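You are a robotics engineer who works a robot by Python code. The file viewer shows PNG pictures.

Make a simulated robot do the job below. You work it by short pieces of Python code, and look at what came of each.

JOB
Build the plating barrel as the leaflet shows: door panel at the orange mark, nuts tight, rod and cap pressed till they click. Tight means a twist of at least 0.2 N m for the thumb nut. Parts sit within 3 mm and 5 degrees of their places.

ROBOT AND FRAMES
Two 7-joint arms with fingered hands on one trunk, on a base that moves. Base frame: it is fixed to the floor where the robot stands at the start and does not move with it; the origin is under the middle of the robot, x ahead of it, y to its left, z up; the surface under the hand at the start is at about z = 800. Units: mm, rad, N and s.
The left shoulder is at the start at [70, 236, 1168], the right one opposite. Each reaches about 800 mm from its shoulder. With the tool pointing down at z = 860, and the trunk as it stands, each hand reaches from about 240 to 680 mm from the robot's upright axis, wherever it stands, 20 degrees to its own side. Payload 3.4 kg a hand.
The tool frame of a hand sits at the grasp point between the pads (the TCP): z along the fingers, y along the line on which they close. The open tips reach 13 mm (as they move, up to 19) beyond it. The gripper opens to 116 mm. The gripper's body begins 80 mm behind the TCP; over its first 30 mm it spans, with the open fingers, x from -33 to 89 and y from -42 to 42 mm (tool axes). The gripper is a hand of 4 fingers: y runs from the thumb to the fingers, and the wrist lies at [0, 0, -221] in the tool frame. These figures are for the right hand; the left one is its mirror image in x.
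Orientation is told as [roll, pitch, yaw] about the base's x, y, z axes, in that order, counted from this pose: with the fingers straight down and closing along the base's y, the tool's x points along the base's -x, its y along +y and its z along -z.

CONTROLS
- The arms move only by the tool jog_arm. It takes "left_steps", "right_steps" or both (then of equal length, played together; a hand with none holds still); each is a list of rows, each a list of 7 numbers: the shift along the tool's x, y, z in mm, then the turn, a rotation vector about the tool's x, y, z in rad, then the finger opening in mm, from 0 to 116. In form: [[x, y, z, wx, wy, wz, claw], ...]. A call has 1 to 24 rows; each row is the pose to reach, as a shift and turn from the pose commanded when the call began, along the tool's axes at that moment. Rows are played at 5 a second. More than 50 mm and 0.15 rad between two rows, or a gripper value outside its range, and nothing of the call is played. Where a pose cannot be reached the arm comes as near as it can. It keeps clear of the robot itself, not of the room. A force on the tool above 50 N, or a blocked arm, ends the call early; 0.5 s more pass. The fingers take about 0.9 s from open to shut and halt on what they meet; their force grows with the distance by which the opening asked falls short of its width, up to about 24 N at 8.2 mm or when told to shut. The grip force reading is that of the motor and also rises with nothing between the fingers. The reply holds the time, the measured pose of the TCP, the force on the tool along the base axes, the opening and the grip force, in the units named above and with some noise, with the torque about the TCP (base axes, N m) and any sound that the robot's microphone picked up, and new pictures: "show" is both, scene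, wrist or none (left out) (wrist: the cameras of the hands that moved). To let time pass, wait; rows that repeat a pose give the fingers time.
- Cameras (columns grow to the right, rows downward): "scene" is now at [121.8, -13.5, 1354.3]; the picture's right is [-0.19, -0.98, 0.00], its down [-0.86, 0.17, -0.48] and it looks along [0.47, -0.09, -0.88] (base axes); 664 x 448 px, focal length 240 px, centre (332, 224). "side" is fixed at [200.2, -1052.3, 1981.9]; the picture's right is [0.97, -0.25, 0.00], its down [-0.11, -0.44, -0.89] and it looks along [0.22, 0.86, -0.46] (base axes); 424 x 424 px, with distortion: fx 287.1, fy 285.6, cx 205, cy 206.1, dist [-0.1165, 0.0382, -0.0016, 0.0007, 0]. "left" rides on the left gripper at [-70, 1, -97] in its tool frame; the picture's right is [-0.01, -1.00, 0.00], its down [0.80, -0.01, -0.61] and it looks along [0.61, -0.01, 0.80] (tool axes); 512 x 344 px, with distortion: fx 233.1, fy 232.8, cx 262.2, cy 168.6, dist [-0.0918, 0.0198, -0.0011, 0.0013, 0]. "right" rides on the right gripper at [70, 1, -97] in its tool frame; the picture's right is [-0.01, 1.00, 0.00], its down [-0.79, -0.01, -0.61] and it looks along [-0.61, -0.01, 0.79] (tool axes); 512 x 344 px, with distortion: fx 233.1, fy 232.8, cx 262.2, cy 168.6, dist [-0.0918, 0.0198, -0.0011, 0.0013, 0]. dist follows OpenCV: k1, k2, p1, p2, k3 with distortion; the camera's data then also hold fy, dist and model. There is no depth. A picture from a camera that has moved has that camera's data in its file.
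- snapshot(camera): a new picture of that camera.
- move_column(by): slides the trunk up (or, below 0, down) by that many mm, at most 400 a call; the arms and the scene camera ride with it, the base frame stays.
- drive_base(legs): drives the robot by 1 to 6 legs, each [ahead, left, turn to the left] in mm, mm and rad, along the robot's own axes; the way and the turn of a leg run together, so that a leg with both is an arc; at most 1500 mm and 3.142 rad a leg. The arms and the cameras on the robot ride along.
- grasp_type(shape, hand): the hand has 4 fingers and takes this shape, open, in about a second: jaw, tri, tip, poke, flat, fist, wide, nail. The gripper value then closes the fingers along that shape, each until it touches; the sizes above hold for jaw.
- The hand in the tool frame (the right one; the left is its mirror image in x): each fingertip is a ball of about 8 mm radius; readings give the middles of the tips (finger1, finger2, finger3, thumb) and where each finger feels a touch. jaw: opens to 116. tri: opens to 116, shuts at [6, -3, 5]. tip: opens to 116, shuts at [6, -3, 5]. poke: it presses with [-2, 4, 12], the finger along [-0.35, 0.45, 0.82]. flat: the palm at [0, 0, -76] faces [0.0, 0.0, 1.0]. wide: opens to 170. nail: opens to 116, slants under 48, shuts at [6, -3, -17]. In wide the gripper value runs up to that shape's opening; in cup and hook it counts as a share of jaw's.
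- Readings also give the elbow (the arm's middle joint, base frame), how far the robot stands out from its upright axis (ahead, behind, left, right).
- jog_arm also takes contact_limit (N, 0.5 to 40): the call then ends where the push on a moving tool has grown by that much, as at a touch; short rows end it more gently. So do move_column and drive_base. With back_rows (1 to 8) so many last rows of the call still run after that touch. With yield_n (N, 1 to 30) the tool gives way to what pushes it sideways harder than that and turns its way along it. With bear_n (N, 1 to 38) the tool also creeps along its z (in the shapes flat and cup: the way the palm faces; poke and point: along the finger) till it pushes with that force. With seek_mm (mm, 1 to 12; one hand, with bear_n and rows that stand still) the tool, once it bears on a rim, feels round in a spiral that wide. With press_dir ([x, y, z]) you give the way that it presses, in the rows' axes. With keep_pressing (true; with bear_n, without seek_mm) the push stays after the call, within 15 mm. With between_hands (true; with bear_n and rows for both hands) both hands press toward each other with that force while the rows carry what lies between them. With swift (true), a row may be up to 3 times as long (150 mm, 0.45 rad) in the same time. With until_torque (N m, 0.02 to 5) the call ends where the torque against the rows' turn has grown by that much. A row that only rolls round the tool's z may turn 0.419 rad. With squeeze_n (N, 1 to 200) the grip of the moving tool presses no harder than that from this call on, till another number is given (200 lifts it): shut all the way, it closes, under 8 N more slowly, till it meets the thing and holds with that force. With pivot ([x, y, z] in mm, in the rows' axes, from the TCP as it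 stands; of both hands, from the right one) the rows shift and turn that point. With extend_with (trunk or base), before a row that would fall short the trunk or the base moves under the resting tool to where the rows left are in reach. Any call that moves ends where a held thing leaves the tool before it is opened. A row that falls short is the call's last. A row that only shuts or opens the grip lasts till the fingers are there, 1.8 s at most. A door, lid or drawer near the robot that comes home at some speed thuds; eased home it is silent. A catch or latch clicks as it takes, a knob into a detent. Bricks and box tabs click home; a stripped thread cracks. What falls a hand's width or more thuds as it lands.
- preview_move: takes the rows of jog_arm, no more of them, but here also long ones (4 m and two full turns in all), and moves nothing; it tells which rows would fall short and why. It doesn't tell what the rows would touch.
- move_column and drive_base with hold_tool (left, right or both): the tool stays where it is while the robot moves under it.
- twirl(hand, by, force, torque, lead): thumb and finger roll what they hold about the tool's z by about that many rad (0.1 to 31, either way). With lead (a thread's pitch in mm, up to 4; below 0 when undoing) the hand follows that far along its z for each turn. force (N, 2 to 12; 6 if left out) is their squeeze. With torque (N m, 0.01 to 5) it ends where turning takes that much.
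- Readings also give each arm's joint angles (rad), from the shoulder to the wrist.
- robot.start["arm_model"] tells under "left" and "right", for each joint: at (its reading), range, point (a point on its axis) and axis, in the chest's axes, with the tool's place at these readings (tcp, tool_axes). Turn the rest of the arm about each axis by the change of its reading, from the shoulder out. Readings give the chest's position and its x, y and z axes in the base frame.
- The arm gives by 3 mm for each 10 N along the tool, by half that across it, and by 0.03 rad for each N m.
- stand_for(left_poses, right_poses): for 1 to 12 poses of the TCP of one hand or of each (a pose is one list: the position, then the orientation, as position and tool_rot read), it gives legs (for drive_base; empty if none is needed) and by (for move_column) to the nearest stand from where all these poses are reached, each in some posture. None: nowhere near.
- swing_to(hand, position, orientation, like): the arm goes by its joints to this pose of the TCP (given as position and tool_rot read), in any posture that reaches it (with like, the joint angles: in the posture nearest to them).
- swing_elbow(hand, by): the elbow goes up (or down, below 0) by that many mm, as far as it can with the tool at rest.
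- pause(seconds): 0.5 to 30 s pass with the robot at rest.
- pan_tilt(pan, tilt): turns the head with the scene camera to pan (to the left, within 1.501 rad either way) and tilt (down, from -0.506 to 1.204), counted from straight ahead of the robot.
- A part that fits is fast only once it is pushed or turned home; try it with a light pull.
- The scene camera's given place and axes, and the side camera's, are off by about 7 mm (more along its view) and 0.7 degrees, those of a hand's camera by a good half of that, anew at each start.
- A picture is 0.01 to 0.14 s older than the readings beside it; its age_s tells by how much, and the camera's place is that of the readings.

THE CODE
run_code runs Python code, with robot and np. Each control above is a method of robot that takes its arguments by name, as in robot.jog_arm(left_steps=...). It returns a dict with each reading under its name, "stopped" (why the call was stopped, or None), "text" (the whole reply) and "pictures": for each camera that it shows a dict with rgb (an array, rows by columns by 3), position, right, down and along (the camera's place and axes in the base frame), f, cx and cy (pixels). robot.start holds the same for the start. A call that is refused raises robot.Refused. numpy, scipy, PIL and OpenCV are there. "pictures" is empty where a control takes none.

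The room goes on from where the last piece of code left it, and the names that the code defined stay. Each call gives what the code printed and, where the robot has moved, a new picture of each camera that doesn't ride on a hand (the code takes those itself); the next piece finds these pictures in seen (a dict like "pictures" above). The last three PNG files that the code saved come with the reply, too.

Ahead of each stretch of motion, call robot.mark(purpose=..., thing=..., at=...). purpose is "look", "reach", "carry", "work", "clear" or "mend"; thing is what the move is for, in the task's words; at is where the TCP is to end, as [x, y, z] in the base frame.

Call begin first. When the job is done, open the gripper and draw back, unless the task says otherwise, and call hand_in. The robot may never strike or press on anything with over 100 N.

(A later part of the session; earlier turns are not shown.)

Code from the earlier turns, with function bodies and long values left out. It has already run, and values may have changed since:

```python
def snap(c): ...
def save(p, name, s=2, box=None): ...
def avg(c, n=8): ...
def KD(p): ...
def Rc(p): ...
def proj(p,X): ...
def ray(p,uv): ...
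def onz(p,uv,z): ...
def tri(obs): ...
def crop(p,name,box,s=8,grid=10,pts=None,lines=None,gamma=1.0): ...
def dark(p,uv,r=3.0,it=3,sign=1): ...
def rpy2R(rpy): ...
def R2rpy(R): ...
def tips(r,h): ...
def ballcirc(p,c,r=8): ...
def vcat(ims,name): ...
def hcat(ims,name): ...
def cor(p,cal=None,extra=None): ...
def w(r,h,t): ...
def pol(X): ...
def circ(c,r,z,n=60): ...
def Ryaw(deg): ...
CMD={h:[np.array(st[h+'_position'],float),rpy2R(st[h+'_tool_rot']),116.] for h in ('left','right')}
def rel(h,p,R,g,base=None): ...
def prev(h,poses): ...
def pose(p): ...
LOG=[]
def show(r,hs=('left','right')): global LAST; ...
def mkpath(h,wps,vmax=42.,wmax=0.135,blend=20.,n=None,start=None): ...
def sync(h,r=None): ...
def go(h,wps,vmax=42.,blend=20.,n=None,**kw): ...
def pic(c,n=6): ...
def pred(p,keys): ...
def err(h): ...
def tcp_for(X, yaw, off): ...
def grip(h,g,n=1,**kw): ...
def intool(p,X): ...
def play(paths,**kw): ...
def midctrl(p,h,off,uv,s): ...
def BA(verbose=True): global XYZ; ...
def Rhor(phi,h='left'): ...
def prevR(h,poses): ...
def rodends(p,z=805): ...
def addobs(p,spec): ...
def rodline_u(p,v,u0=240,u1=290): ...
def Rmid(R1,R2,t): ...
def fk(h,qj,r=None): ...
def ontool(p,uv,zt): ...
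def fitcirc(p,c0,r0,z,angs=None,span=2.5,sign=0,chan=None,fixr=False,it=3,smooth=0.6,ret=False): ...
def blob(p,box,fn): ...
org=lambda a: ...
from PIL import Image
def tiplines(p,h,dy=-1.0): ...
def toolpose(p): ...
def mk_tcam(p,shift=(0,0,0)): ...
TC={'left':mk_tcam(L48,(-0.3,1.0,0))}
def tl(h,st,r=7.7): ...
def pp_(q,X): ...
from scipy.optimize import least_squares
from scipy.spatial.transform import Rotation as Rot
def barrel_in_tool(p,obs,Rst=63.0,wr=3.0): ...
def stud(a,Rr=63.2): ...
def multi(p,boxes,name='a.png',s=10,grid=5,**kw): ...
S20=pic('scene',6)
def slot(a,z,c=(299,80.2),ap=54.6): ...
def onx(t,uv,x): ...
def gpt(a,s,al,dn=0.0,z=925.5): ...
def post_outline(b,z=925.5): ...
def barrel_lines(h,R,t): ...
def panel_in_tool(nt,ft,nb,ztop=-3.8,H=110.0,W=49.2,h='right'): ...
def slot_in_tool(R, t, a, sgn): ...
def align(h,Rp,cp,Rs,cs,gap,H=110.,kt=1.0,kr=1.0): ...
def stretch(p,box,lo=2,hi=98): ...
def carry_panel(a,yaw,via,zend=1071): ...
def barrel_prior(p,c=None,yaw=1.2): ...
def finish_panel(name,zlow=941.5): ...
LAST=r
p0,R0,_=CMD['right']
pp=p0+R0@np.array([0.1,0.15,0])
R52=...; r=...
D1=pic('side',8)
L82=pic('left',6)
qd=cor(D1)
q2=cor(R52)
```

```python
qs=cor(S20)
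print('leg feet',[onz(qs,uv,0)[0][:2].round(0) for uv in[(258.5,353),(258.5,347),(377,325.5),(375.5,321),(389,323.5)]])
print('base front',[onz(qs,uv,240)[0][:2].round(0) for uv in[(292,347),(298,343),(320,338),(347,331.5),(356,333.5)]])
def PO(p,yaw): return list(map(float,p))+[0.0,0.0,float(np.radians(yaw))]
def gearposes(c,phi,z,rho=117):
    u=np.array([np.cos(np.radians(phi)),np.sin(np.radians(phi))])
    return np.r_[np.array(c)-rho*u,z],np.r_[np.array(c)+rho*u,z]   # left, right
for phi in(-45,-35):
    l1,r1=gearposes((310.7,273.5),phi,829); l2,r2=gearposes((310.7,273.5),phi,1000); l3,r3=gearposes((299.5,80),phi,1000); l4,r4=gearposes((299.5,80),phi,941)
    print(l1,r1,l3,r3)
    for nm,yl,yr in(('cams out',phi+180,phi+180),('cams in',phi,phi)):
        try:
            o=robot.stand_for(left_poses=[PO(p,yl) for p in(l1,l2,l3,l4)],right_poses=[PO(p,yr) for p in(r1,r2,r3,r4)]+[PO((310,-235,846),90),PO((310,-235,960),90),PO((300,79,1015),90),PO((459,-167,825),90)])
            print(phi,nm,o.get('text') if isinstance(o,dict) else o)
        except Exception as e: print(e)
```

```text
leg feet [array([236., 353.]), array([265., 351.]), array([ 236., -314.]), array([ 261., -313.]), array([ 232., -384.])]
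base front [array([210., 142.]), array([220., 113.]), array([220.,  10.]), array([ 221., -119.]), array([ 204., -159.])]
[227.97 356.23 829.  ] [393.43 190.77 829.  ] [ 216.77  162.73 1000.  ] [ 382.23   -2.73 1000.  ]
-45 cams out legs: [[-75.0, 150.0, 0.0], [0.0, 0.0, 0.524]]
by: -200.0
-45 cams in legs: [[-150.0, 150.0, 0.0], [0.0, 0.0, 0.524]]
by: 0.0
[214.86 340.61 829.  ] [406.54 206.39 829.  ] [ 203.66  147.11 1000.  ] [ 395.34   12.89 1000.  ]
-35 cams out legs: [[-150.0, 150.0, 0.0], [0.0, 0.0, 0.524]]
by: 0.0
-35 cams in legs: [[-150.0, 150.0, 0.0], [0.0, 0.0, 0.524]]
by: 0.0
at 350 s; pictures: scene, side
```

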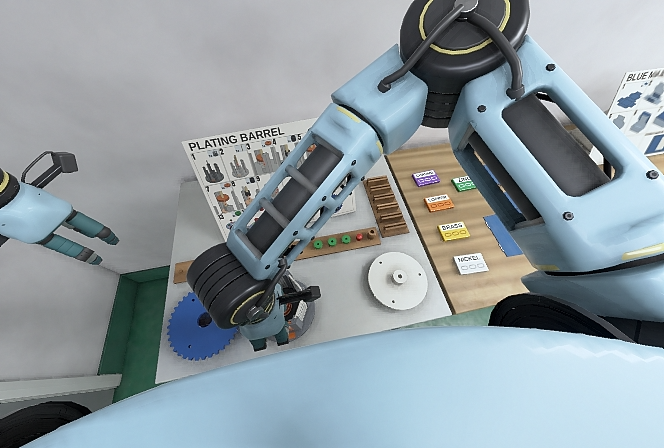

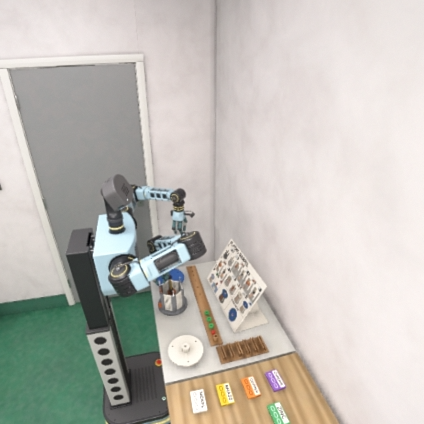

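```python
import itertools
phi=-42
l1,r1=gearposes((310.7,273.5),phi,824); l2,r2=gearposes((310.7,273.5),phi,1000); l3,r3=gearposes((299.5,80),phi,1000); l4,r4=gearposes((299.5,80),phi,937)
LP=[l1,l2,l3,l4]
RP=[r1,r2,r3,r4,(310,-235,846),(310,-235,950),(305,-120,1000),(300,79,1020),(300,79,951),(460,-40,822),(460,-125,822),(459,-167,822),(353,114,960),(244,111,960),(300,17,960),(244,111,1000),(300,17,1000)]
def margins(bx,by,th,zc):
    c,s=np.cos(th),np.sin(th); out=[]
    for sy,PP in((236,LP),(-236,RP)):
        sh=np.array([bx+70*c-sy*s,by+70*s+sy*c,zc]); d=np.linalg.norm(np.array(PP,float)+[0,0,221]-sh,axis=1)
        out+= [d.min()-265,575-d.max()]
    return np.array(out)
best=[]
for bx,by,th,zc in itertools.product(range(-200,-10,15),range(40,260,15),range(0,46,5),(1290,1230,1170)):
    m=margins(bx,by,np.radians(th),zc); best.append((m.min(),bx,by,th,zc,m.round(0)))
best.sort(key=lambda b:-b[0])
for th in range(0,46,5):
    for zc in(1290,1170):
        print([b for b in best if b[3]==th and b[4]==zc][0])
```

```text
(np.float64(13.23337137131), -80, 250, 0, 1290, array([ 13., 157.,  16.,  15.]))
(np.float64(29.20608284811385), -110, 250, 0, 1170, array([ 35., 158.,  35.,  29.]))
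(np.float64(26.267551836147845), -95, 205, 5, 1290, array([ 29., 166.,  26.,  31.]))
(np.float64(49.10213851506319), -125, 190, 5, 1170, array([ 49., 175.,  52.,  49.]))
(np.float64(41.05063933576696), -110, 160, 10, 1290, array([ 53., 169.,  41.,  43.]))
(np.float64(58.375854199748005), -140, 160, 10, 1170, array([ 79., 164.,  58.,  59.]))
(np.float64(40.65843250414656), -125, 145, 15, 1290, array([ 86., 149.,  41.,  43.]))
(np.float64(57.653546721287626), -155, 145, 15, 1170, array([113., 142.,  58.,  62.]))
(np.float64(40.20201166947936), -140, 130, 20, 1290, array([121., 123.,  40.,  44.]))
(np.float64(56.96048467211739), -170, 130, 20, 1170, array([148., 119.,  57.,  63.]))
(np.float64(39.766061338331895), -155, 115, 25, 1290, array([156.,  93.,  40.,  44.]))
(np.float64(56.390082068314086), -185, 115, 25, 1170, array([183.,  94.,  56.,  64.]))
(np.float64(39.46932767210353), -170, 100, 30, 1290, array([192.,  61.,  39.,  45.]))
(np.float64(56.067383577354576), -200, 100, 30, 1170, array([219.,  69.,  56.,  64.]))
(np.float64(29.737777884129855), -185, 100, 35, 1290, array([227.,  30.,  31.,  48.]))
(np.float64(52.76114288912953), -200, 70, 35, 1170, array([242.,  56.,  53.,  68.]))
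(np.float64(17.069342585887), -170, 70, 40, 1290, array([235.,  23.,  17.,  66.]))
(np.float64(33.732805269907544), -200, 55, 40, 1170, array([260.,  34.,  41.,  79.]))
(np.float64(2.5080387809194917), -170, 55, 45, 1290, array([252.,   3.,   7.,  75.]))
(np.float64(16.581793163458542), -185, 40, 45, 1170, array([259.,  26.,  17., 102.]))
at 350 s; pictures: none, as the robot has not moved
```

```python
Bn=np.array(LAST['robot x, y, heading']); Bw=np.array([-115,160,np.radians(10)])
def emu(p,yaw,Bw=Bw):
    th=Bn[2]-Bw[2]; c,s=np.cos(th),np.sin(th); d=np.array(p[:2],float)-Bw[:2]
    return np.array([Bn[0]+c*d[0]-s*d[1],Bn[1]+s*d[0]+c*d[1],p[2]]),yaw+np.degrees(th)
def prev2(Lw,Rw):
    kw={}
    for h,W in(('left',Lw),('right',Rw)):
        if W: kw[h+'_steps']=[list(map(float,rel(h,np.array(p,float),Ryaw(y),20))) for p,y in W]
    o=robot.preview_move(**kw); return o['text'] if isinstance(o,dict) else o
print(prev2(None,[emu(p,y) for p,y in[((375,-235,1000),90),((310,-235,950),90),((310,-235,846),90),((310,-225,900),90),((305,-100,1015),90),((300,79,1025),91),((300,79,951),91)]]))
for yl,yr in((phi,phi+180),(phi+180,phi+180)):
    print(yl,yr,prev2([emu(p,yl) for p in(l2,l1,l2,l3,l4)],[emu(p,yr) for p in(r2,r1,r2,r3,r4)]))
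ql=cor(L82); print('wall foot',[onz(ql,uv,0)[0][:2].round(0) for uv in[(88,22),(150,110),(243,215),(295,275)]],'bin',onz(ql,(312,243),0)[0].round(0))
```

```text
every row is in reach
right fingertips at the last pose, as now bent (base frame): [[415.0, -169.0, 946.0], [421.0, -131.0, 945.0], [453.0, -136.0, 945.0], [447.0, -174.0, 945.0]]
-42 138 every row is in reach
left fingertips at the last pose, as now bent (base frame): [[389.0, -61.0, 931.0], [365.0, -31.0, 932.0], [333.0, -56.0, 932.0], [356.0, -86.0, 931.0]]
right fingertips at the last pose, as now bent (base frame): [[505.0, -269.0, 932.0], [481.0, -239.0, 931.0], [507.0, -219.0, 931.0], [530.0, -249.0, 931.0]]
138 138 every row is in reach
left fingertips at the last pose, as now bent (base frame): [[332.0, -56.0, 932.0], [357.0, -86.0, 932.0], [388.0, -61.0, 931.0], [366.0, -31.0, 931.0]]
right fingertips at the last pose, as now bent (base frame): [[505.0, -269.0, 932.0], [481.0, -239.0, 931.0], [507.0, -219.0, 931.0], [530.0, -249.0, 931.0]]
wall foot [array([ 796., 1047.]), array([ 318., 1105.]), array([-677., 1111.]), array([-1745.,  1147.])] bin [-1292.   781.     0.]
at 350 s; pictures: scene, side
```

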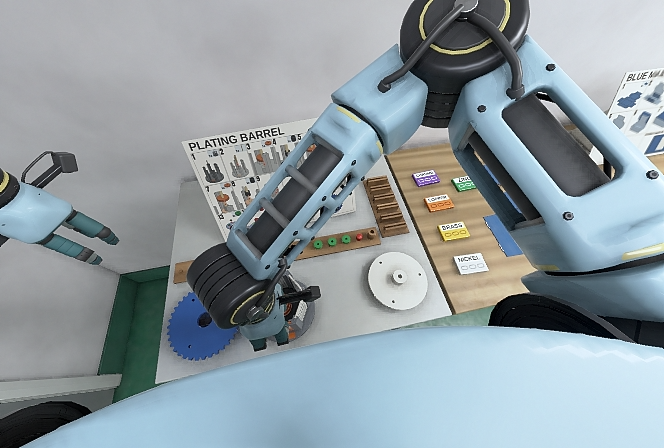

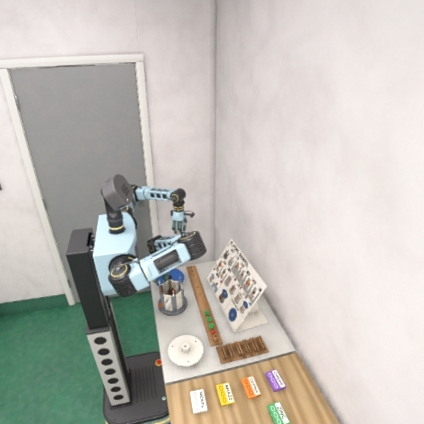

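```python
robot.mark(purpose='reach',thing='white end plate',at=[310,-235,846])
r=go('right',[((255,55,1014),91,18),((372,-105,1012),90,40),((385,-235,992),90,62)],vmax=44,blend=35)
Bn=np.array(r['robot x, y, heading']); th=Bw[2]-Bn[2]
c,s=np.cos(Bn[2]),np.sin(Bn[2]); d=np.array([[c,s],[-s,c]])@(Bw[:2]-Bn[:2])
V=np.array([[np.sin(th),-(1-np.cos(th))],[1-np.cos(th),np.sin(th)]])/th
v=np.linalg.solve(V,d); print(v,th)
r=robot.drive_base(legs=[[float(v[0]),float(v[1]),float(th)]],hold_tool='both'); LAST=r; LOG.append(r)
print(r['stopped'],r['robot x, y, heading']); show(r)
```

```text
t 352.5 stopped: None
  right pos [387.1, -234.3, 992.2] rpy [ 0.11 -0.34 90.24] F [1.3, -0.9, 0.4] T [0.02, 0.01, -0.02] w 61.8 gf 0.0 
    tips [[18.5, 38.4, 5.3], [-18.2, 38.3, 5.2], [-18.6, -40.2, 5.5], [18.4, -39.5, 5.4]] 
    q [1.866, 1.187, -2.171, 2.307, -1.707, 1.25, 1.103] elb [232.8, -483.9, 1312.7]
  + right joints allow a turn about the tool's z of : [1.92, -4.014]
  cmd [ 385. -235.  992.] [ 0.  0. 90.] err [2.1 0.7 0.2] [0.34 0.12 0.24]
[-139.93  172.46] 0.17853292519943295
None [-118.5, 161.7, 0.186]
t 357.9 stopped: None
  left pos [401.0, 339.8, 1108.9] rpy [ -0.11   0.34 -29.74] F [0.6, 1.0, -0.5] T [-0.01, 0.03, -0.01] w 24.4 gf 0.1 
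    tips [[-18.9, 21.2, 4.8], [19.1, 19.7, 3.6], [18.8, -20.2, 4.9], [-18.5, -21.6, 4.6]] 
    q [1.618, 0.372, -1.515, 1.302, -1.546, 1.655, -1.337] elb [157.8, 525.4, 1306.3]
  right pos [387.9, -230.9, 992.1] rpy [ 0.29 -0.11 90.07] F [0.1, 0.7, -0.3] T [0.0, 0.03, -0.02] w 61.8 gf 0.0 
    tips [[18.5, 38.4, 5.3], [-18.2, 38.3, 5.2], [-18.6, -40.2, 5.5], [18.4, -39.5, 5.4]] 
    q [1.817, 1.449, -2.077, 1.651, -1.562, 1.311, 0.374] elb [105.7, -312.3, 1295.6]
at 358 s; pictures: scene, side
```

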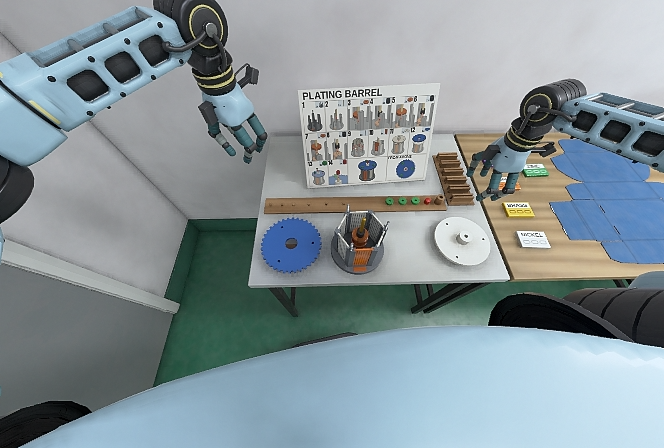

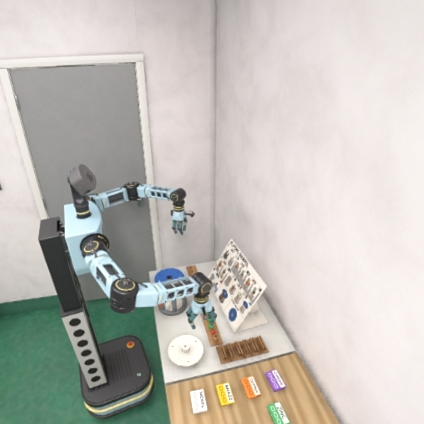

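```python
sync('right',r); sync('left',r); CMD['right'][2]=62; CMD['left'][2]=25
r=go('right',[((325,-235,975),90,62),((310.8,-235.8,950),90,62)],vmax=36,blend=20)
R53=pic('right',8)
Image.fromarray(np.clip(R53['rgb'],0,255).astype('uint8')).resize((1024,688),Image.LANCZOS).save('b.png')
q=cor(R53)
print({k:proj(q,XYZ[k])[0].round(1) for k in('w1','w2','w3','wc')})
crop(R53,'a.png',(170,0,350,150),s=7,grid=10)
```

```text
t 360.2 stopped: None
  right pos [312.7, -233.1, 950.3] rpy [ 0.23  0.   90.07] F [-0.9, -0.1, 0.5] T [0.0, -0.02, 0.04] w 62.0 gf 0.0 
    tips [[18.5, 38.4, 5.3], [-18.2, 38.3, 5.2], [-18.6, -40.2, 5.5], [18.4, -39.5, 5.4]] 
    q [1.73, 1.688, -2.098, 1.92, -1.724, 1.234, 0.443] elb [37.9, -327.4, 1278.2]
  + right joints allow a turn about the tool's z of : [2.443, -3.316]
  cmd [ 310.8 -235.8  950. ] [ 0.  0. 90.] err [1.9 2.7 0.3] [-0.    0.23  0.07]
{'w1': array([206.8, 115.5]), 'w2': array([259.3,   3.6]), 'w3': array([315.2, 113.8]), 'wc': array([260.8,  91.2])}
at 360 s; pictures: scene, side, b.png, a.png
```

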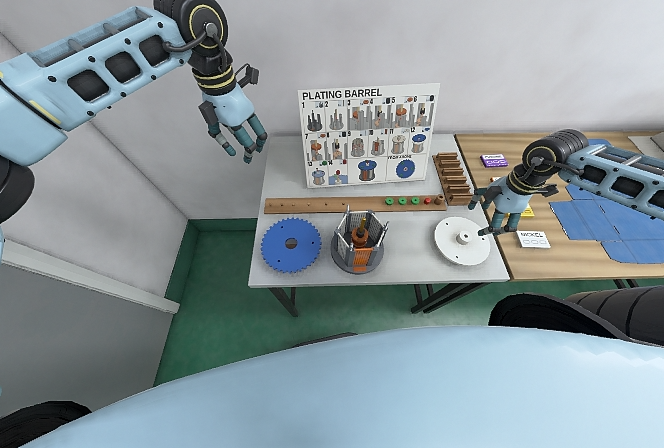

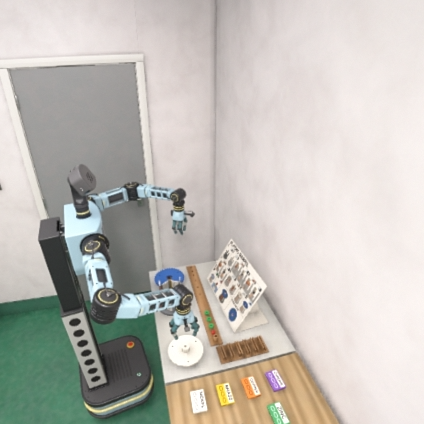

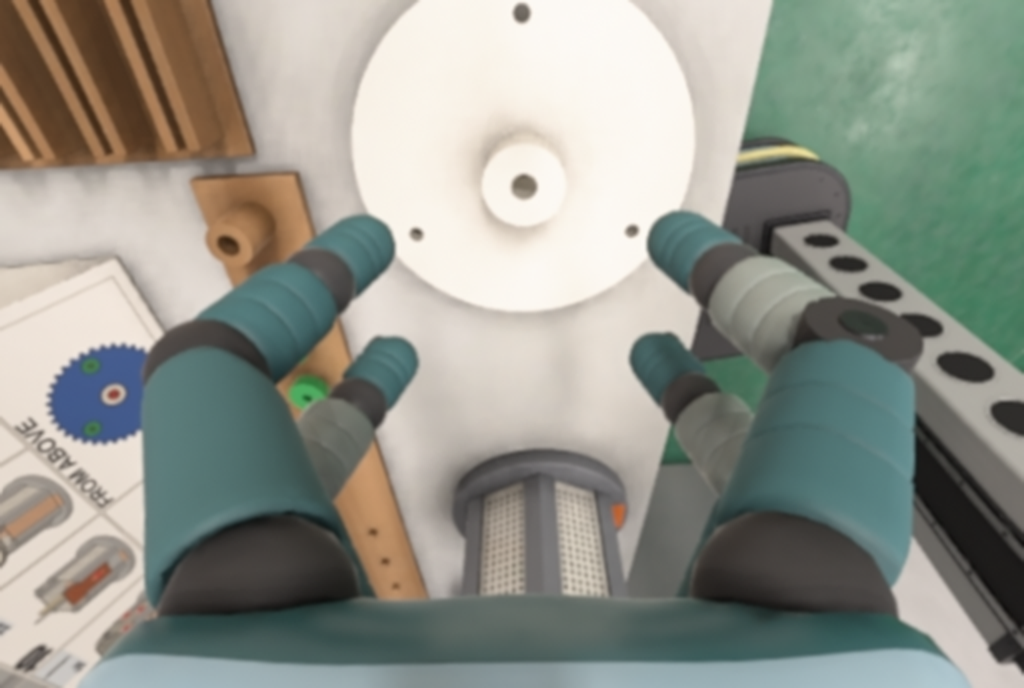

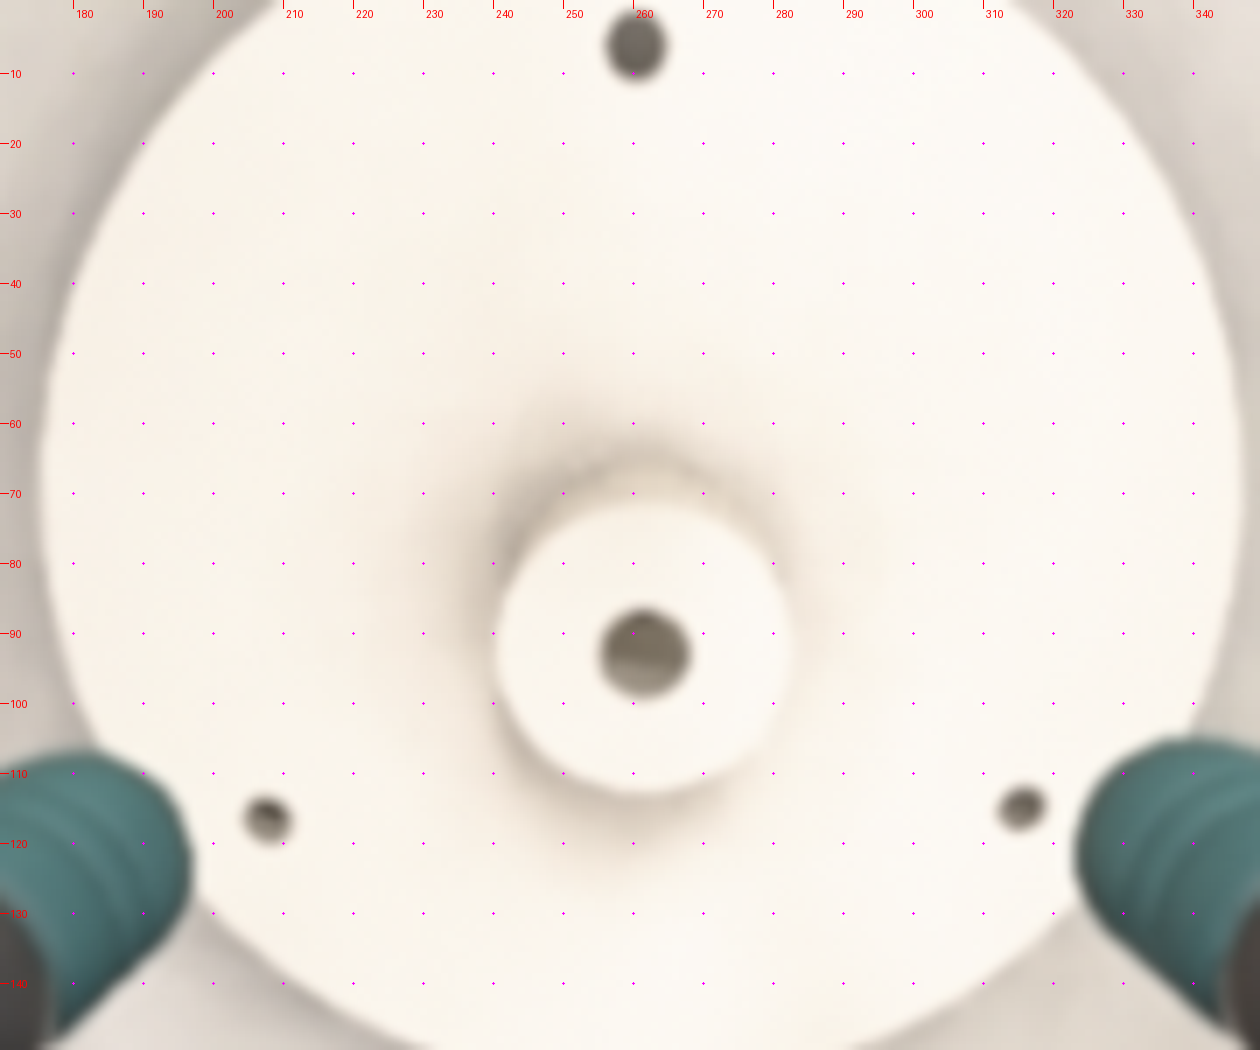

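```python
t=TC['right']
def plate_in_tool(h,obs,R0=None,t0=None,wz=1.5,wt=0.008):
    def mk(x): return R0@Rot.from_rotvec(x[3:6]).as_matrix(), t0+x[:3]
    def res(x):
        R,c=mk(x); e=[(proj(TC[h],R@np.array(m,float)+c)[0]-uv)/0.4 for m,uv in obs]
        return np.concatenate(e+[x[3:5]/wt,[x[5]/0.05,x[2]/wz]])
    s=least_squares(res,np.zeros(6)); R,c=mk(s.x); print('res',s.fun.round(1),'c',c.round(2),'rot',np.degrees(s.x[3:]).round(2)); return R,c
def hole(a,Rr=63.8,z=0): return (Rr*np.cos(np.radians(a)),Rr*np.sin(np.radians(a)),z)
st=R53['st']; Rm=rpy2R(st['right_tool_rot'])
Rw,cw=plate_in_tool('right',[(hole(30),(207.8,116.6)),(hole(270),(260.4,6.0)),(hole(150),(315.6,115.0))],Rm.T,np.array([0,0,122.]))
for hb in(14,16,18,20,23.6):
    z=cw[2]-hb; X=onz(t,(261.6,92.9),z)[0]
    print(hb,X.round(2),(cw+Rw@[0,0,hb]).round(2),'D',np.linalg.norm(onz(t,(240.3,92.5),z)[0]-onz(t,(283,92.5),z)[0]).round(2),np.linalg.norm(onz(t,(261.6,71.3),z)[0]-onz(t,(261.6,112.8),z)[0]).round(2),'bore',np.linalg.norm(onz(t,(255.0,92.9),z)[0]-onz(t,(268.3,92.9),z)[0]).round(2))
print('hole',np.linalg.norm(onz(t,(255.9,6),cw[2])[0]-onz(t,(264.9,6),cw[2])[0]).round(2),'plate',np.linalg.norm(onz(t,(175.3,70),cw[2])[0]-onz(t,(347,70),cw[2])[0]).round(2))
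print(onz(t,(261.6,66),cw[2]))
```

```text
res [-0.1  0.3  0.  -0.3  0.1  0.2 -0.2  0.1  0.   0.9] c [  0.85   0.64 123.32] rot [-0.08  0.03  0.08]
14 [ -2.47   0.81 109.32] [  0.83   0.69 109.32] D 38.45 38.28 bore 11.98
16 [ -1.78   0.8  107.32] [  0.83   0.7  107.32] D 38.08 37.91 bore 11.87
18 [ -1.09   0.8  105.32] [  0.83   0.7  105.32] D 37.71 37.54 bore 11.75
20 [ -0.39   0.8  103.32] [  0.83   0.71 103.32] D 37.34 37.17 bore 11.63
23.6 [ 0.85  0.79 99.72] [ 0.82  0.72 99.72] D 36.67 36.5 bore 11.43
hole 7.2 plate 157.97
[[ 17.66   1.1  123.32]]
at 360 s; pictures: none, as the robot has not moved
```

```python
p0,R0,_=CMD['right']; pp=p0+R0@np.array([0.7,0.6,0])
r=go('right',[((pp[0],pp[1],880),None,42),((pp[0],pp[1],856),None,38)],vmax=32,blend=10)
r=play({'right':[(np.r_[pp[:2],z],R0,36) for z in(850,846.5,845)]})
R54=pic('right',6)
crop(R54,'a.png',(170,0,350,210),s=5,grid=10,gamma=1.5)
```

```text
t 361.7 stopped: None
  right pos [311.4, -235.3, 857.5] rpy [ 0.23  0.   90.07] F [0.1, 0.3, -0.1] T [-0.01, -0.01, 0.02] w 37.1 gf 0.1 
    tips [[18.8, 24.6, 4.1], [-19.1, 25.2, 4.0], [-19.7, -25.3, 4.5], [19.5, -26.1, 3.6]] 
    q [1.534, 1.487, -2.225, 1.733, -1.71, 0.894, 0.476] elb [90.3, -315.9, 1275.2]
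  cmd [ 310.2 -236.5  856. ] [ 0.  0. 90.] err [1.2 1.2 1.5] [-0.    0.23  0.07]
t 362.6 stopped: None
  right pos [311.0, -236.1, 845.9] rpy [ 0.23  0.   90.07] F [-0.7, 0.0, 0.2] T [0.0, -0.02, -0.02] w 36.4 gf 0.0 
    tips [[19.4, 26.4, 5.3], [-19.1, 27.1, 5.0], [-18.8, -26.5, 4.8], [19.5, -26.1, 3.6]] 
    q [1.506, 1.457, -2.236, 1.707, -1.703, 0.852, 0.483] elb [93.5, -312.3, 1273.7]
at 363 s; pictures: scene, side, a.png
```

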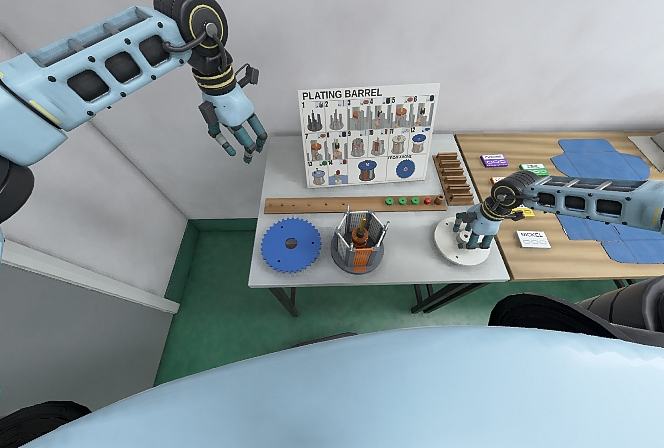

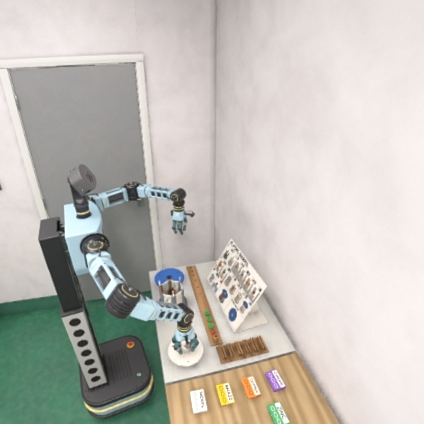

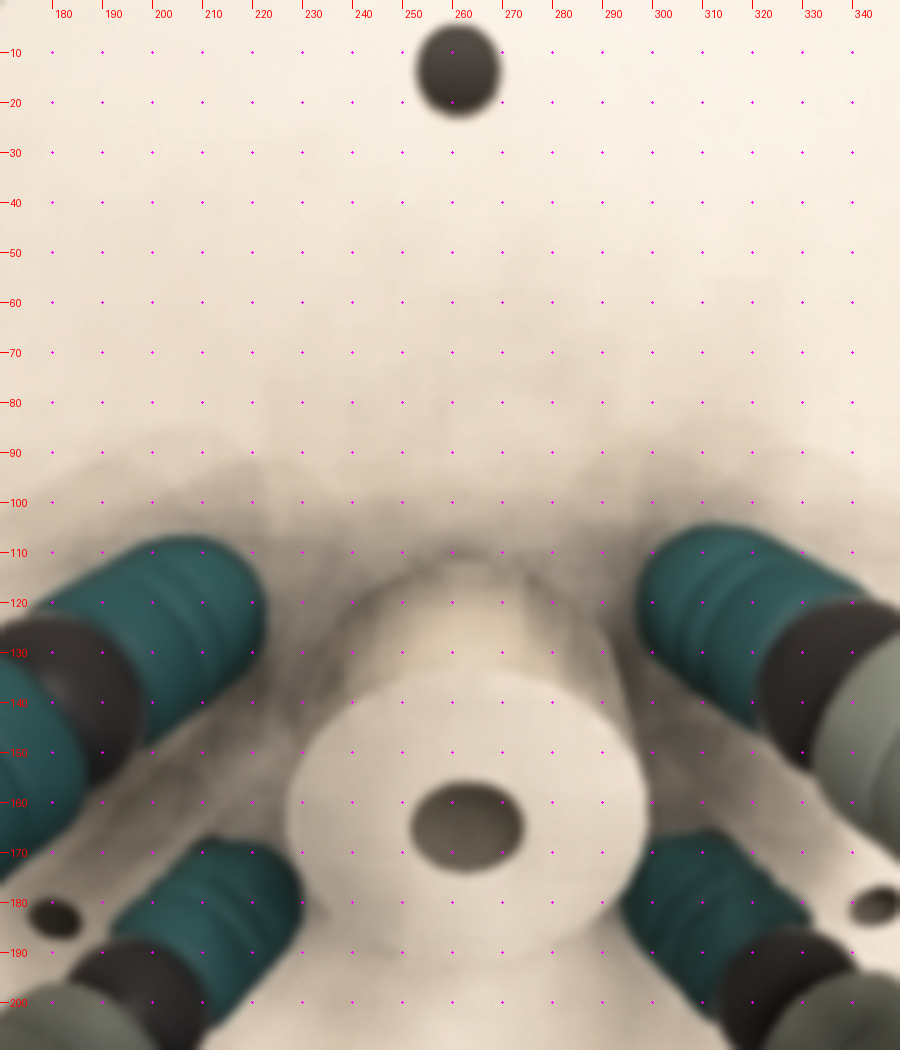

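```python
st=R54['st']; Rm=rpy2R(st['right_tool_rot'])
Rw,cw=plate_in_tool('right',[(hole(30),(180.6,183.3)),(hole(270),(261.2,13.6)),(hole(150),(344.8,180.7)),((0,0,23.6),(263.0,164.8))],Rm.T,np.array([0,0,18.]))
p0,R0,_=CMD['right']; pp=p0+R0@np.array([0.7*cw[0],0.7*cw[1],0])
if np.linalg.norm(cw[:2])<2.5:
    r=play({'right':[(pp,R0,28),(pp,R0,0),(pp,R0,0),(pp,R0,0)]},squeeze_n=22)
    robot.mark(purpose='carry',thing='white end plate',at=[300,79,951])
    r=play({'right':[(pp+[0,0,dz],R0,0) for dz in(2,6,12,20,30)]})
    R55=pic('right',6)
    crop(R55,'a.png',(160,0,360,210),s=5,grid=10,gamma=1.3)
```

```text
res [-0.1  0.1 -0.  -0.1  0.2  0.2 -0.  -0.  -0.3 -0.1  0.   1.4] c [ 0.09  0.74 20.06] rot [-0.14 -0.07  0.  ]
t 364.5 stopped: None
  right pos [309.7, -235.4, 844.7] rpy [ 0.06  0.   90.07] F [-0.4, 0.0, 0.2] T [0.07, -0.05, 0.01] w 14.6 gf 15.1 
    tips [[18.5, 7.1, 2.3], [-19.3, 15.5, 3.4], [-19.0, -16.6, 4.0], [20.4, -7.1, 0.6]] 
    q [1.504, 1.459, -2.236, 1.709, -1.705, 0.85, 0.482] elb [94.5, -313.2, 1270.1]
  + left_mean force : [0.11, -0.27, 0.03]
  + right_mean force : [-0.02, -0.12, 0.12]
  + right_touch : [[13.4, 5.3, 2.2], [-15.4, 10.1, 3.3], [-14.2, -14.1, 4.4], [13.8, -4.3, 1.0]]
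t 365.9 stopped: None
  right pos [309.4, -235.4, 875.2] rpy [ 0.06  0.11 90.07] F [-0.3, -0.4, -1.9] T [0.0, -0.04, 0.02] w 14.4 gf 21.8 
    tips [[18.5, 5.2, 1.4], [-18.7, 13.9, 3.1], [-19.0, -16.6, 4.0], [20.0, -6.0, 1.2]] 
    q [1.553, 1.543, -2.182, 1.785, -1.73, 0.96, 0.475] elb [74.6, -321.2, 1275.0]
  + right_touch : [[15.2, 2.6, 2.1], [-15.3, 10.4, 1.8], [-15.4, -14.7, 3.6], [15.4, -3.2, 1.2]]
at 366 s; pictures: scene, side, a.png
```

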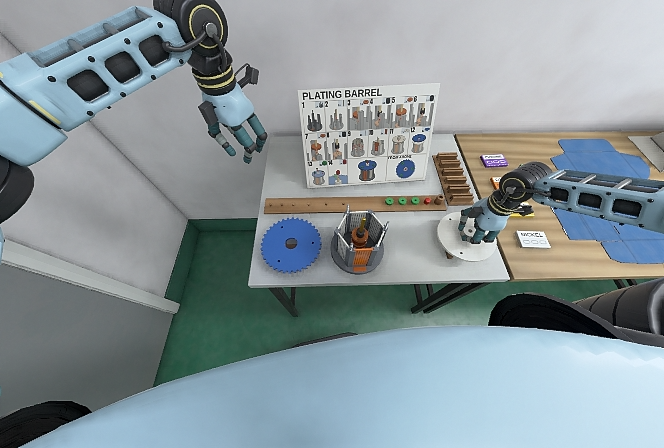

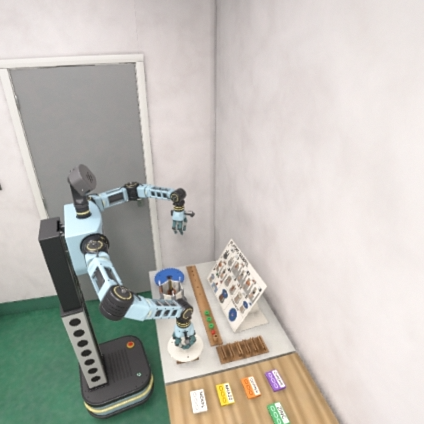

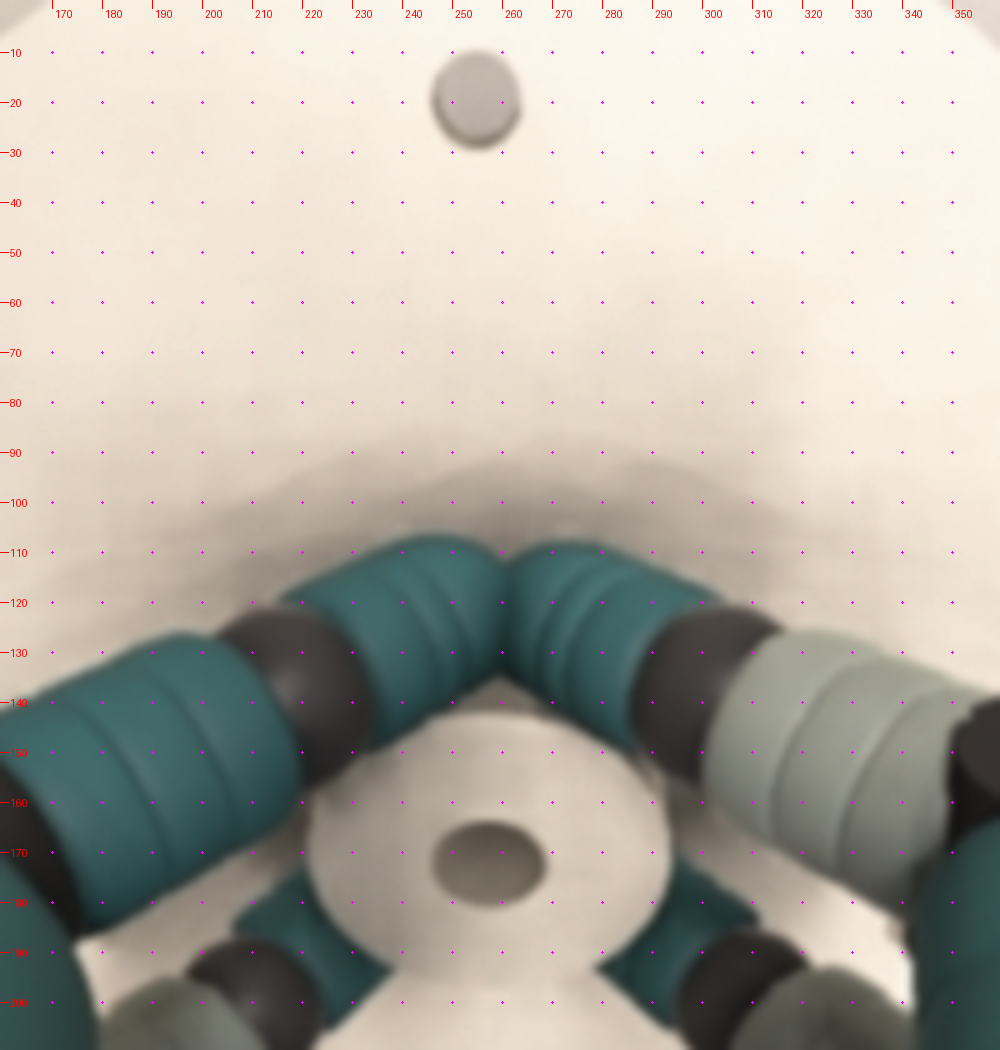

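```python
R56=pic('right',8)
Image.fromarray(np.clip(R56['rgb'],0,255).astype('uint8')).resize((1024,688),Image.LANCZOS).save('b.png')
S22=pic('scene',8)
crop(S22,'a.png',(320,180,520,290),s=7,grid=10)
```

```text
at 366 s; pictures: b.png, a.png
```

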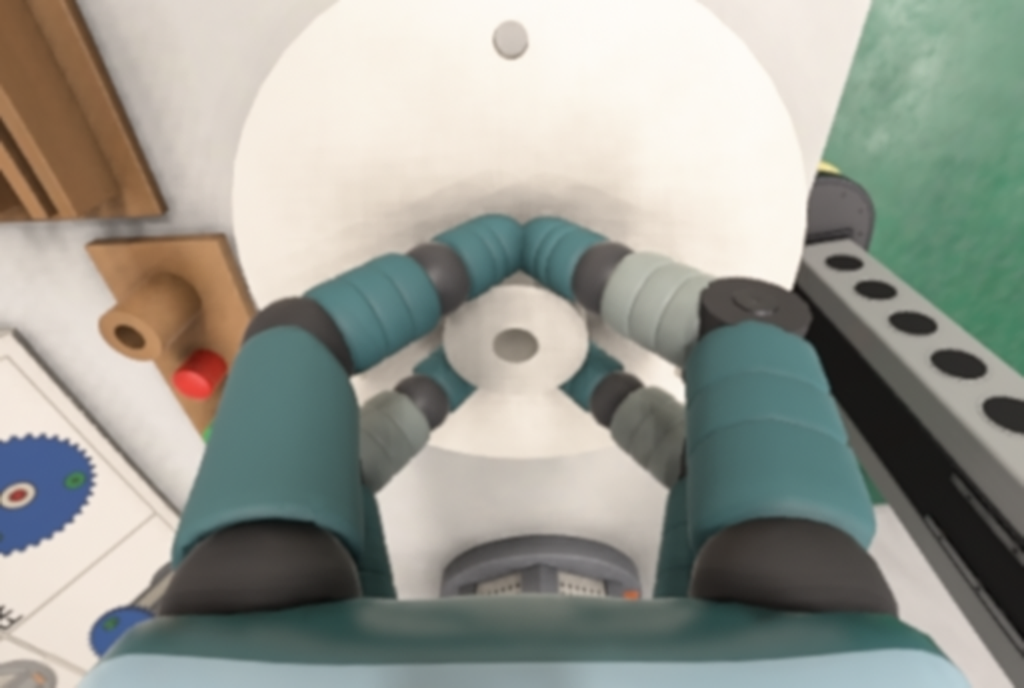

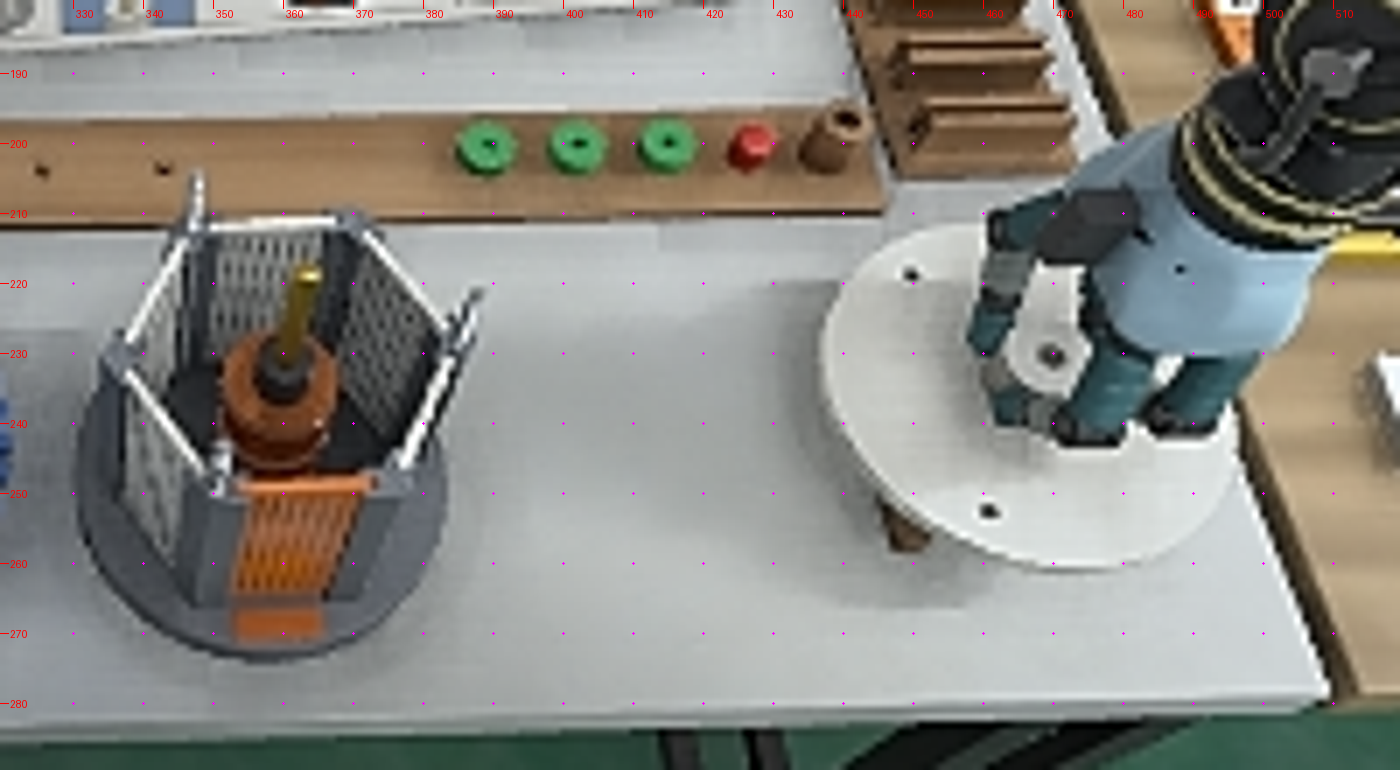

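```python
from scipy.ndimage import map_coordinates, gaussian_filter
def edgefit(p,cam,circles,R0,c0,free_r=(),span=3.0,it=4,chan=None,prior=(3,0.05),minG=1.5,quiet=False):
    """circles: list of dict(c=local centre,r=,ang=deg array,sign=+1 if brighter outside). returns R,c,radii"""
    g=np.array(p['rgb'],float); g=g.mean(2) if chan is None else chan(g); g=gaussian_filter(g,0.6)
    rad=np.array([k['r'] for k in circles],float); x=np.zeros(6+len(free_r))
    def mk(x):
        rr=rad.copy()
        for i,j in enumerate(free_r): rr[j]+=x[6+i]
        return R0@Rot.from_rotvec(x[3:6]).as_matrix(),c0+x[:3],rr
    def pts(R,c,k,r,a): 
        a=np.radians(a); return proj(cam,(np.array(k['c'],float)+np.c_[r*np.cos(a),r*np.sin(a),0*a])@R.T+c)
    for n in range(it):
        R,c,rr=mk(x); D=[]
        for k,r in zip(circles,rr):
            a=np.array(k['ang'],float); P=pts(R,c,k,r,a); T=pts(R,c,k,r,a+0.5)-P; N=np.c_[T[:,1],-T[:,0]]; N/=np.linalg.norm(N,axis=1)[:,None]
            N*=np.sign(((pts(R,c,k,r*1.02,a)-P)*N).sum(1))[:,None]
            sp=k.get('span',span) if n==0 else min(2.0,k.get('span',span)); s=np.arange(-sp,sp+.01,0.125)
            S=P[:,None,:]+s[None,:,None]*N[:,None,:]
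            v=lambda d: map_coordinates(g,[(S+d*N[:,None,:])[...,1],(S+d*N[:,None,:])[...,0]],order=1,mode='nearest')
            G=v(0.75)-v(-0.75); G=np.abs(G) if k['sign']==0 else G*k['sign']
            i=G.argmax(1); ok=(G.max(1)>minG)&(i>0)&(i<len(s)-1)&(P[:,1]>2)&(P[:,1]<g.shape[0]-3)&(P[:,0]>2)&(P[:,0]<g.shape[1]-3)
            E=[]
            for m in np.where(ok)[0]:
                w_=np.clip(G[m]-0.7*G[m].max(),0,None); E.append(P[m]+N[m]*(w_@s)/w_.sum())
            D.append((a[ok],np.array(E).reshape(-1,2),N[ok]))
        def res(x):
            R,c,rr=mk(x); e=[((pts(R,c,k,r,a)-E)*N).sum(1)/0.3 for k,r,(a,E,N) in zip(circles,rr,D) if len(a)]
            return np.concatenate(e+[x[:3]/prior[0],x[3:6]/prior[1]])
        s_=least_squares(res,x,loss='soft_l1'); x=s_.x
    R,c,rr=mk(x)
    if not quiet: print('n',[len(d[0]) for d in D],'rms px',(0.3*np.sqrt(np.mean(s_.fun[:-6]**2))).round(2),'c',c.round(2),'rot',np.degrees(x[3:6]).round(2),'r',rr.round(2))
    L=[pts(R,c,k,r,np.arange(0,361,6.)) for k,r in zip(circles,rr)]
    return R,c,rr,L
RB=Ryaw(90).T
A=np.arange
def platecirc(rim,allholes,r=(79,18.2,5.6,3.5)):
    C=[dict(c=(0,0,0),r=r[0],ang=rim,sign=-1,span=5),dict(c=(0,0,23.6),r=r[1],ang=np.r_[A(-40,41,8),A(140,221,8)],sign=-1),dict(c=(0,0,23.6),r=r[2],ang=A(0,360,15),sign=1),dict(c=hole(270),r=r[3],ang=A(0,360,15),sign=1)]
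    if allholes: C+=[dict(c=hole(a),r=r[3],ang=A(0,360,30),sign=1) for a in(30,150)]
    return C
rim=np.r_[A(186,238,3),A(303,355,3),A(62,120,3)]
R_,c_,rr,L=edgefit(R54,TC['right'],platecirc(rim,True),RB,np.array([0.1,0.7,20.0]),free_r=(0,1,2,3))
R_,c_,rr2,L=edgefit(R54,TC['right'],platecirc(rim,False,rr[:4]),RB,np.array([0.1,0.7,20.0]))
Rw,cw,_,L=edgefit(R56,TC['right'],platecirc(rim,False,rr[:4]),RB,np.array([-3.2,-2.2,17.5]),it=6)
crop(R56,'a.png',(100,0,420,240),s=4,grid=20,lines=L)
```

```text
n [56, 22, 24, 24, 12, 12] rms px 0.21 c [ 0.    0.76 19.79] rot [-0.05 -0.29 -0.06] r [80.05 18.18  5.62  3.51  3.5   3.5 ]
n [56, 22, 24, 24] rms px 0.19 c [-0.    0.76 19.74] rot [-0.01 -0.29 -0.05] r [80.05 18.18  5.62  3.51]
n [52, 22, 24, 24] rms px 0.31 c [-1.79 -1.59 17.41] rot [-2.61  1.05  0.25] r [80.05 18.18  5.62  3.51]
at 366 s; pictures: a.png
```

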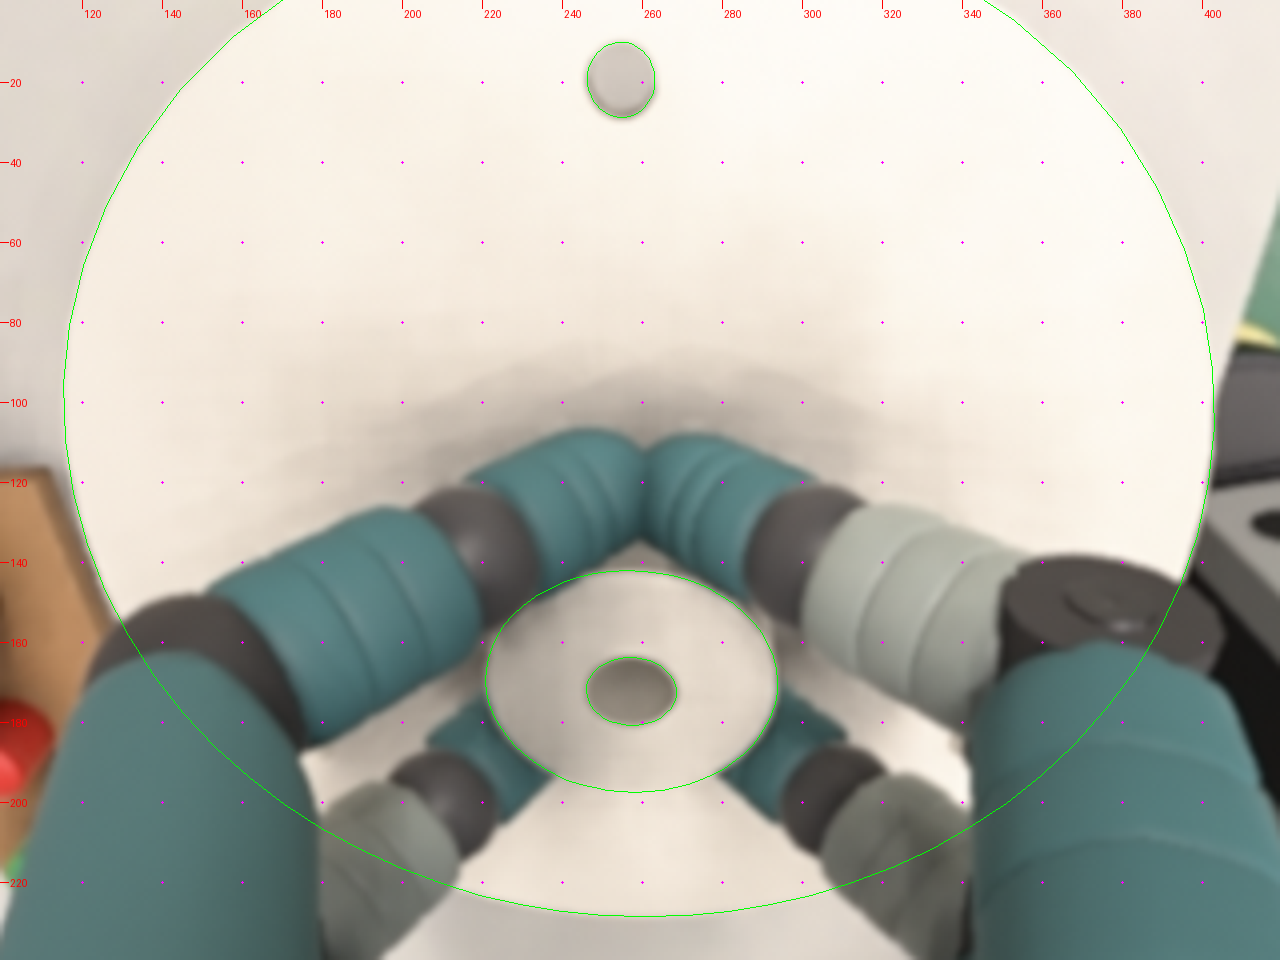

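```python
bias=Rot.from_rotvec(np.radians([0.15,-0.2,0])).as_matrix()
def tool_for(Rw,cw,centre,yaw):
    Rg=Rot.from_euler('z',yaw,degrees=True).as_matrix()@bias
    Rt=Rg@Rw.T
    return np.array(centre,float)-Rt@cw,Rt
pt,Rt=tool_for(Rw,cw,(299.8,79.0,998),1.25); print(pt,np.degrees(R2rpy(Rt)))
p0,R0,_=CMD['right']
r=go('right',[((p0[0]-1,p0[1]+8,915),Rt,0),((pt[0]+3,-125,1020),Rt,0),((pt[0],pt[1]-30,1026),Rt,0),(pt,Rt,0)],vmax=30,blend=40)
R57=pic('right',8)
Rw,cw,_,L=edgefit(R57,TC['right'],platecirc(rim,False,rr[:4]),RB,cw,it=6) if False else edgefit(R57,TC['right'],platecirc(rim,False,rr[:4]),Rw,cw,it=5)
Image.fromarray(np.clip(R57['rgb'],0,255).astype('uint8')).resize((1024,688),Image.LANCZOS).save('b.png')
crop(R57,'a.png',(235,0,275,40),s=20,grid=5)
S23=pic('scene',8)
crop(S23,'c.png',(310,170,420,280),s=9,grid=10)
```

```text
[ 297.88   76.34 1015.26] [-1.24 -2.76 91.04]
t 370.0 stopped: None
  right pos [299.1, 77.9, 1013.6] rpy [-1.43 -2.69 91.1 ] F [0.2, 0.2, -1.6] T [-0.02, -0.03, 0.0] w 13.1 gf 22.2 
    tips [[19.3, 4.1, 0.8], [-18.7, 13.9, 3.1], [-19.0, -16.6, 4.0], [19.6, -4.7, 0.0]] 
    q [1.646, 0.923, -1.833, 2.157, -1.665, 1.326, 1.403] elb [220.6, -222.9, 1297.4]
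  + right_touch : [[13.9, 3.2, 3.7], [-15.5, 9.7, 3.6], [-14.7, -14.1, 3.7], [14.4, -3.9, -0.4]]
  cmd [ 297.88   76.34 1015.26] [-1.24 -2.76 91.04] err [ 1.22  1.56 -1.66] [-0.07 -0.19  0.05]
n [54, 20, 24, 24] rms px 0.3 c [-1.81 -1.99 17.12] rot [-0.62 -0.53 -0.4 ] r [80.05 18.18  5.62  3.51]
at 370 s; pictures: scene, side, b.png, a.png, c.png
```

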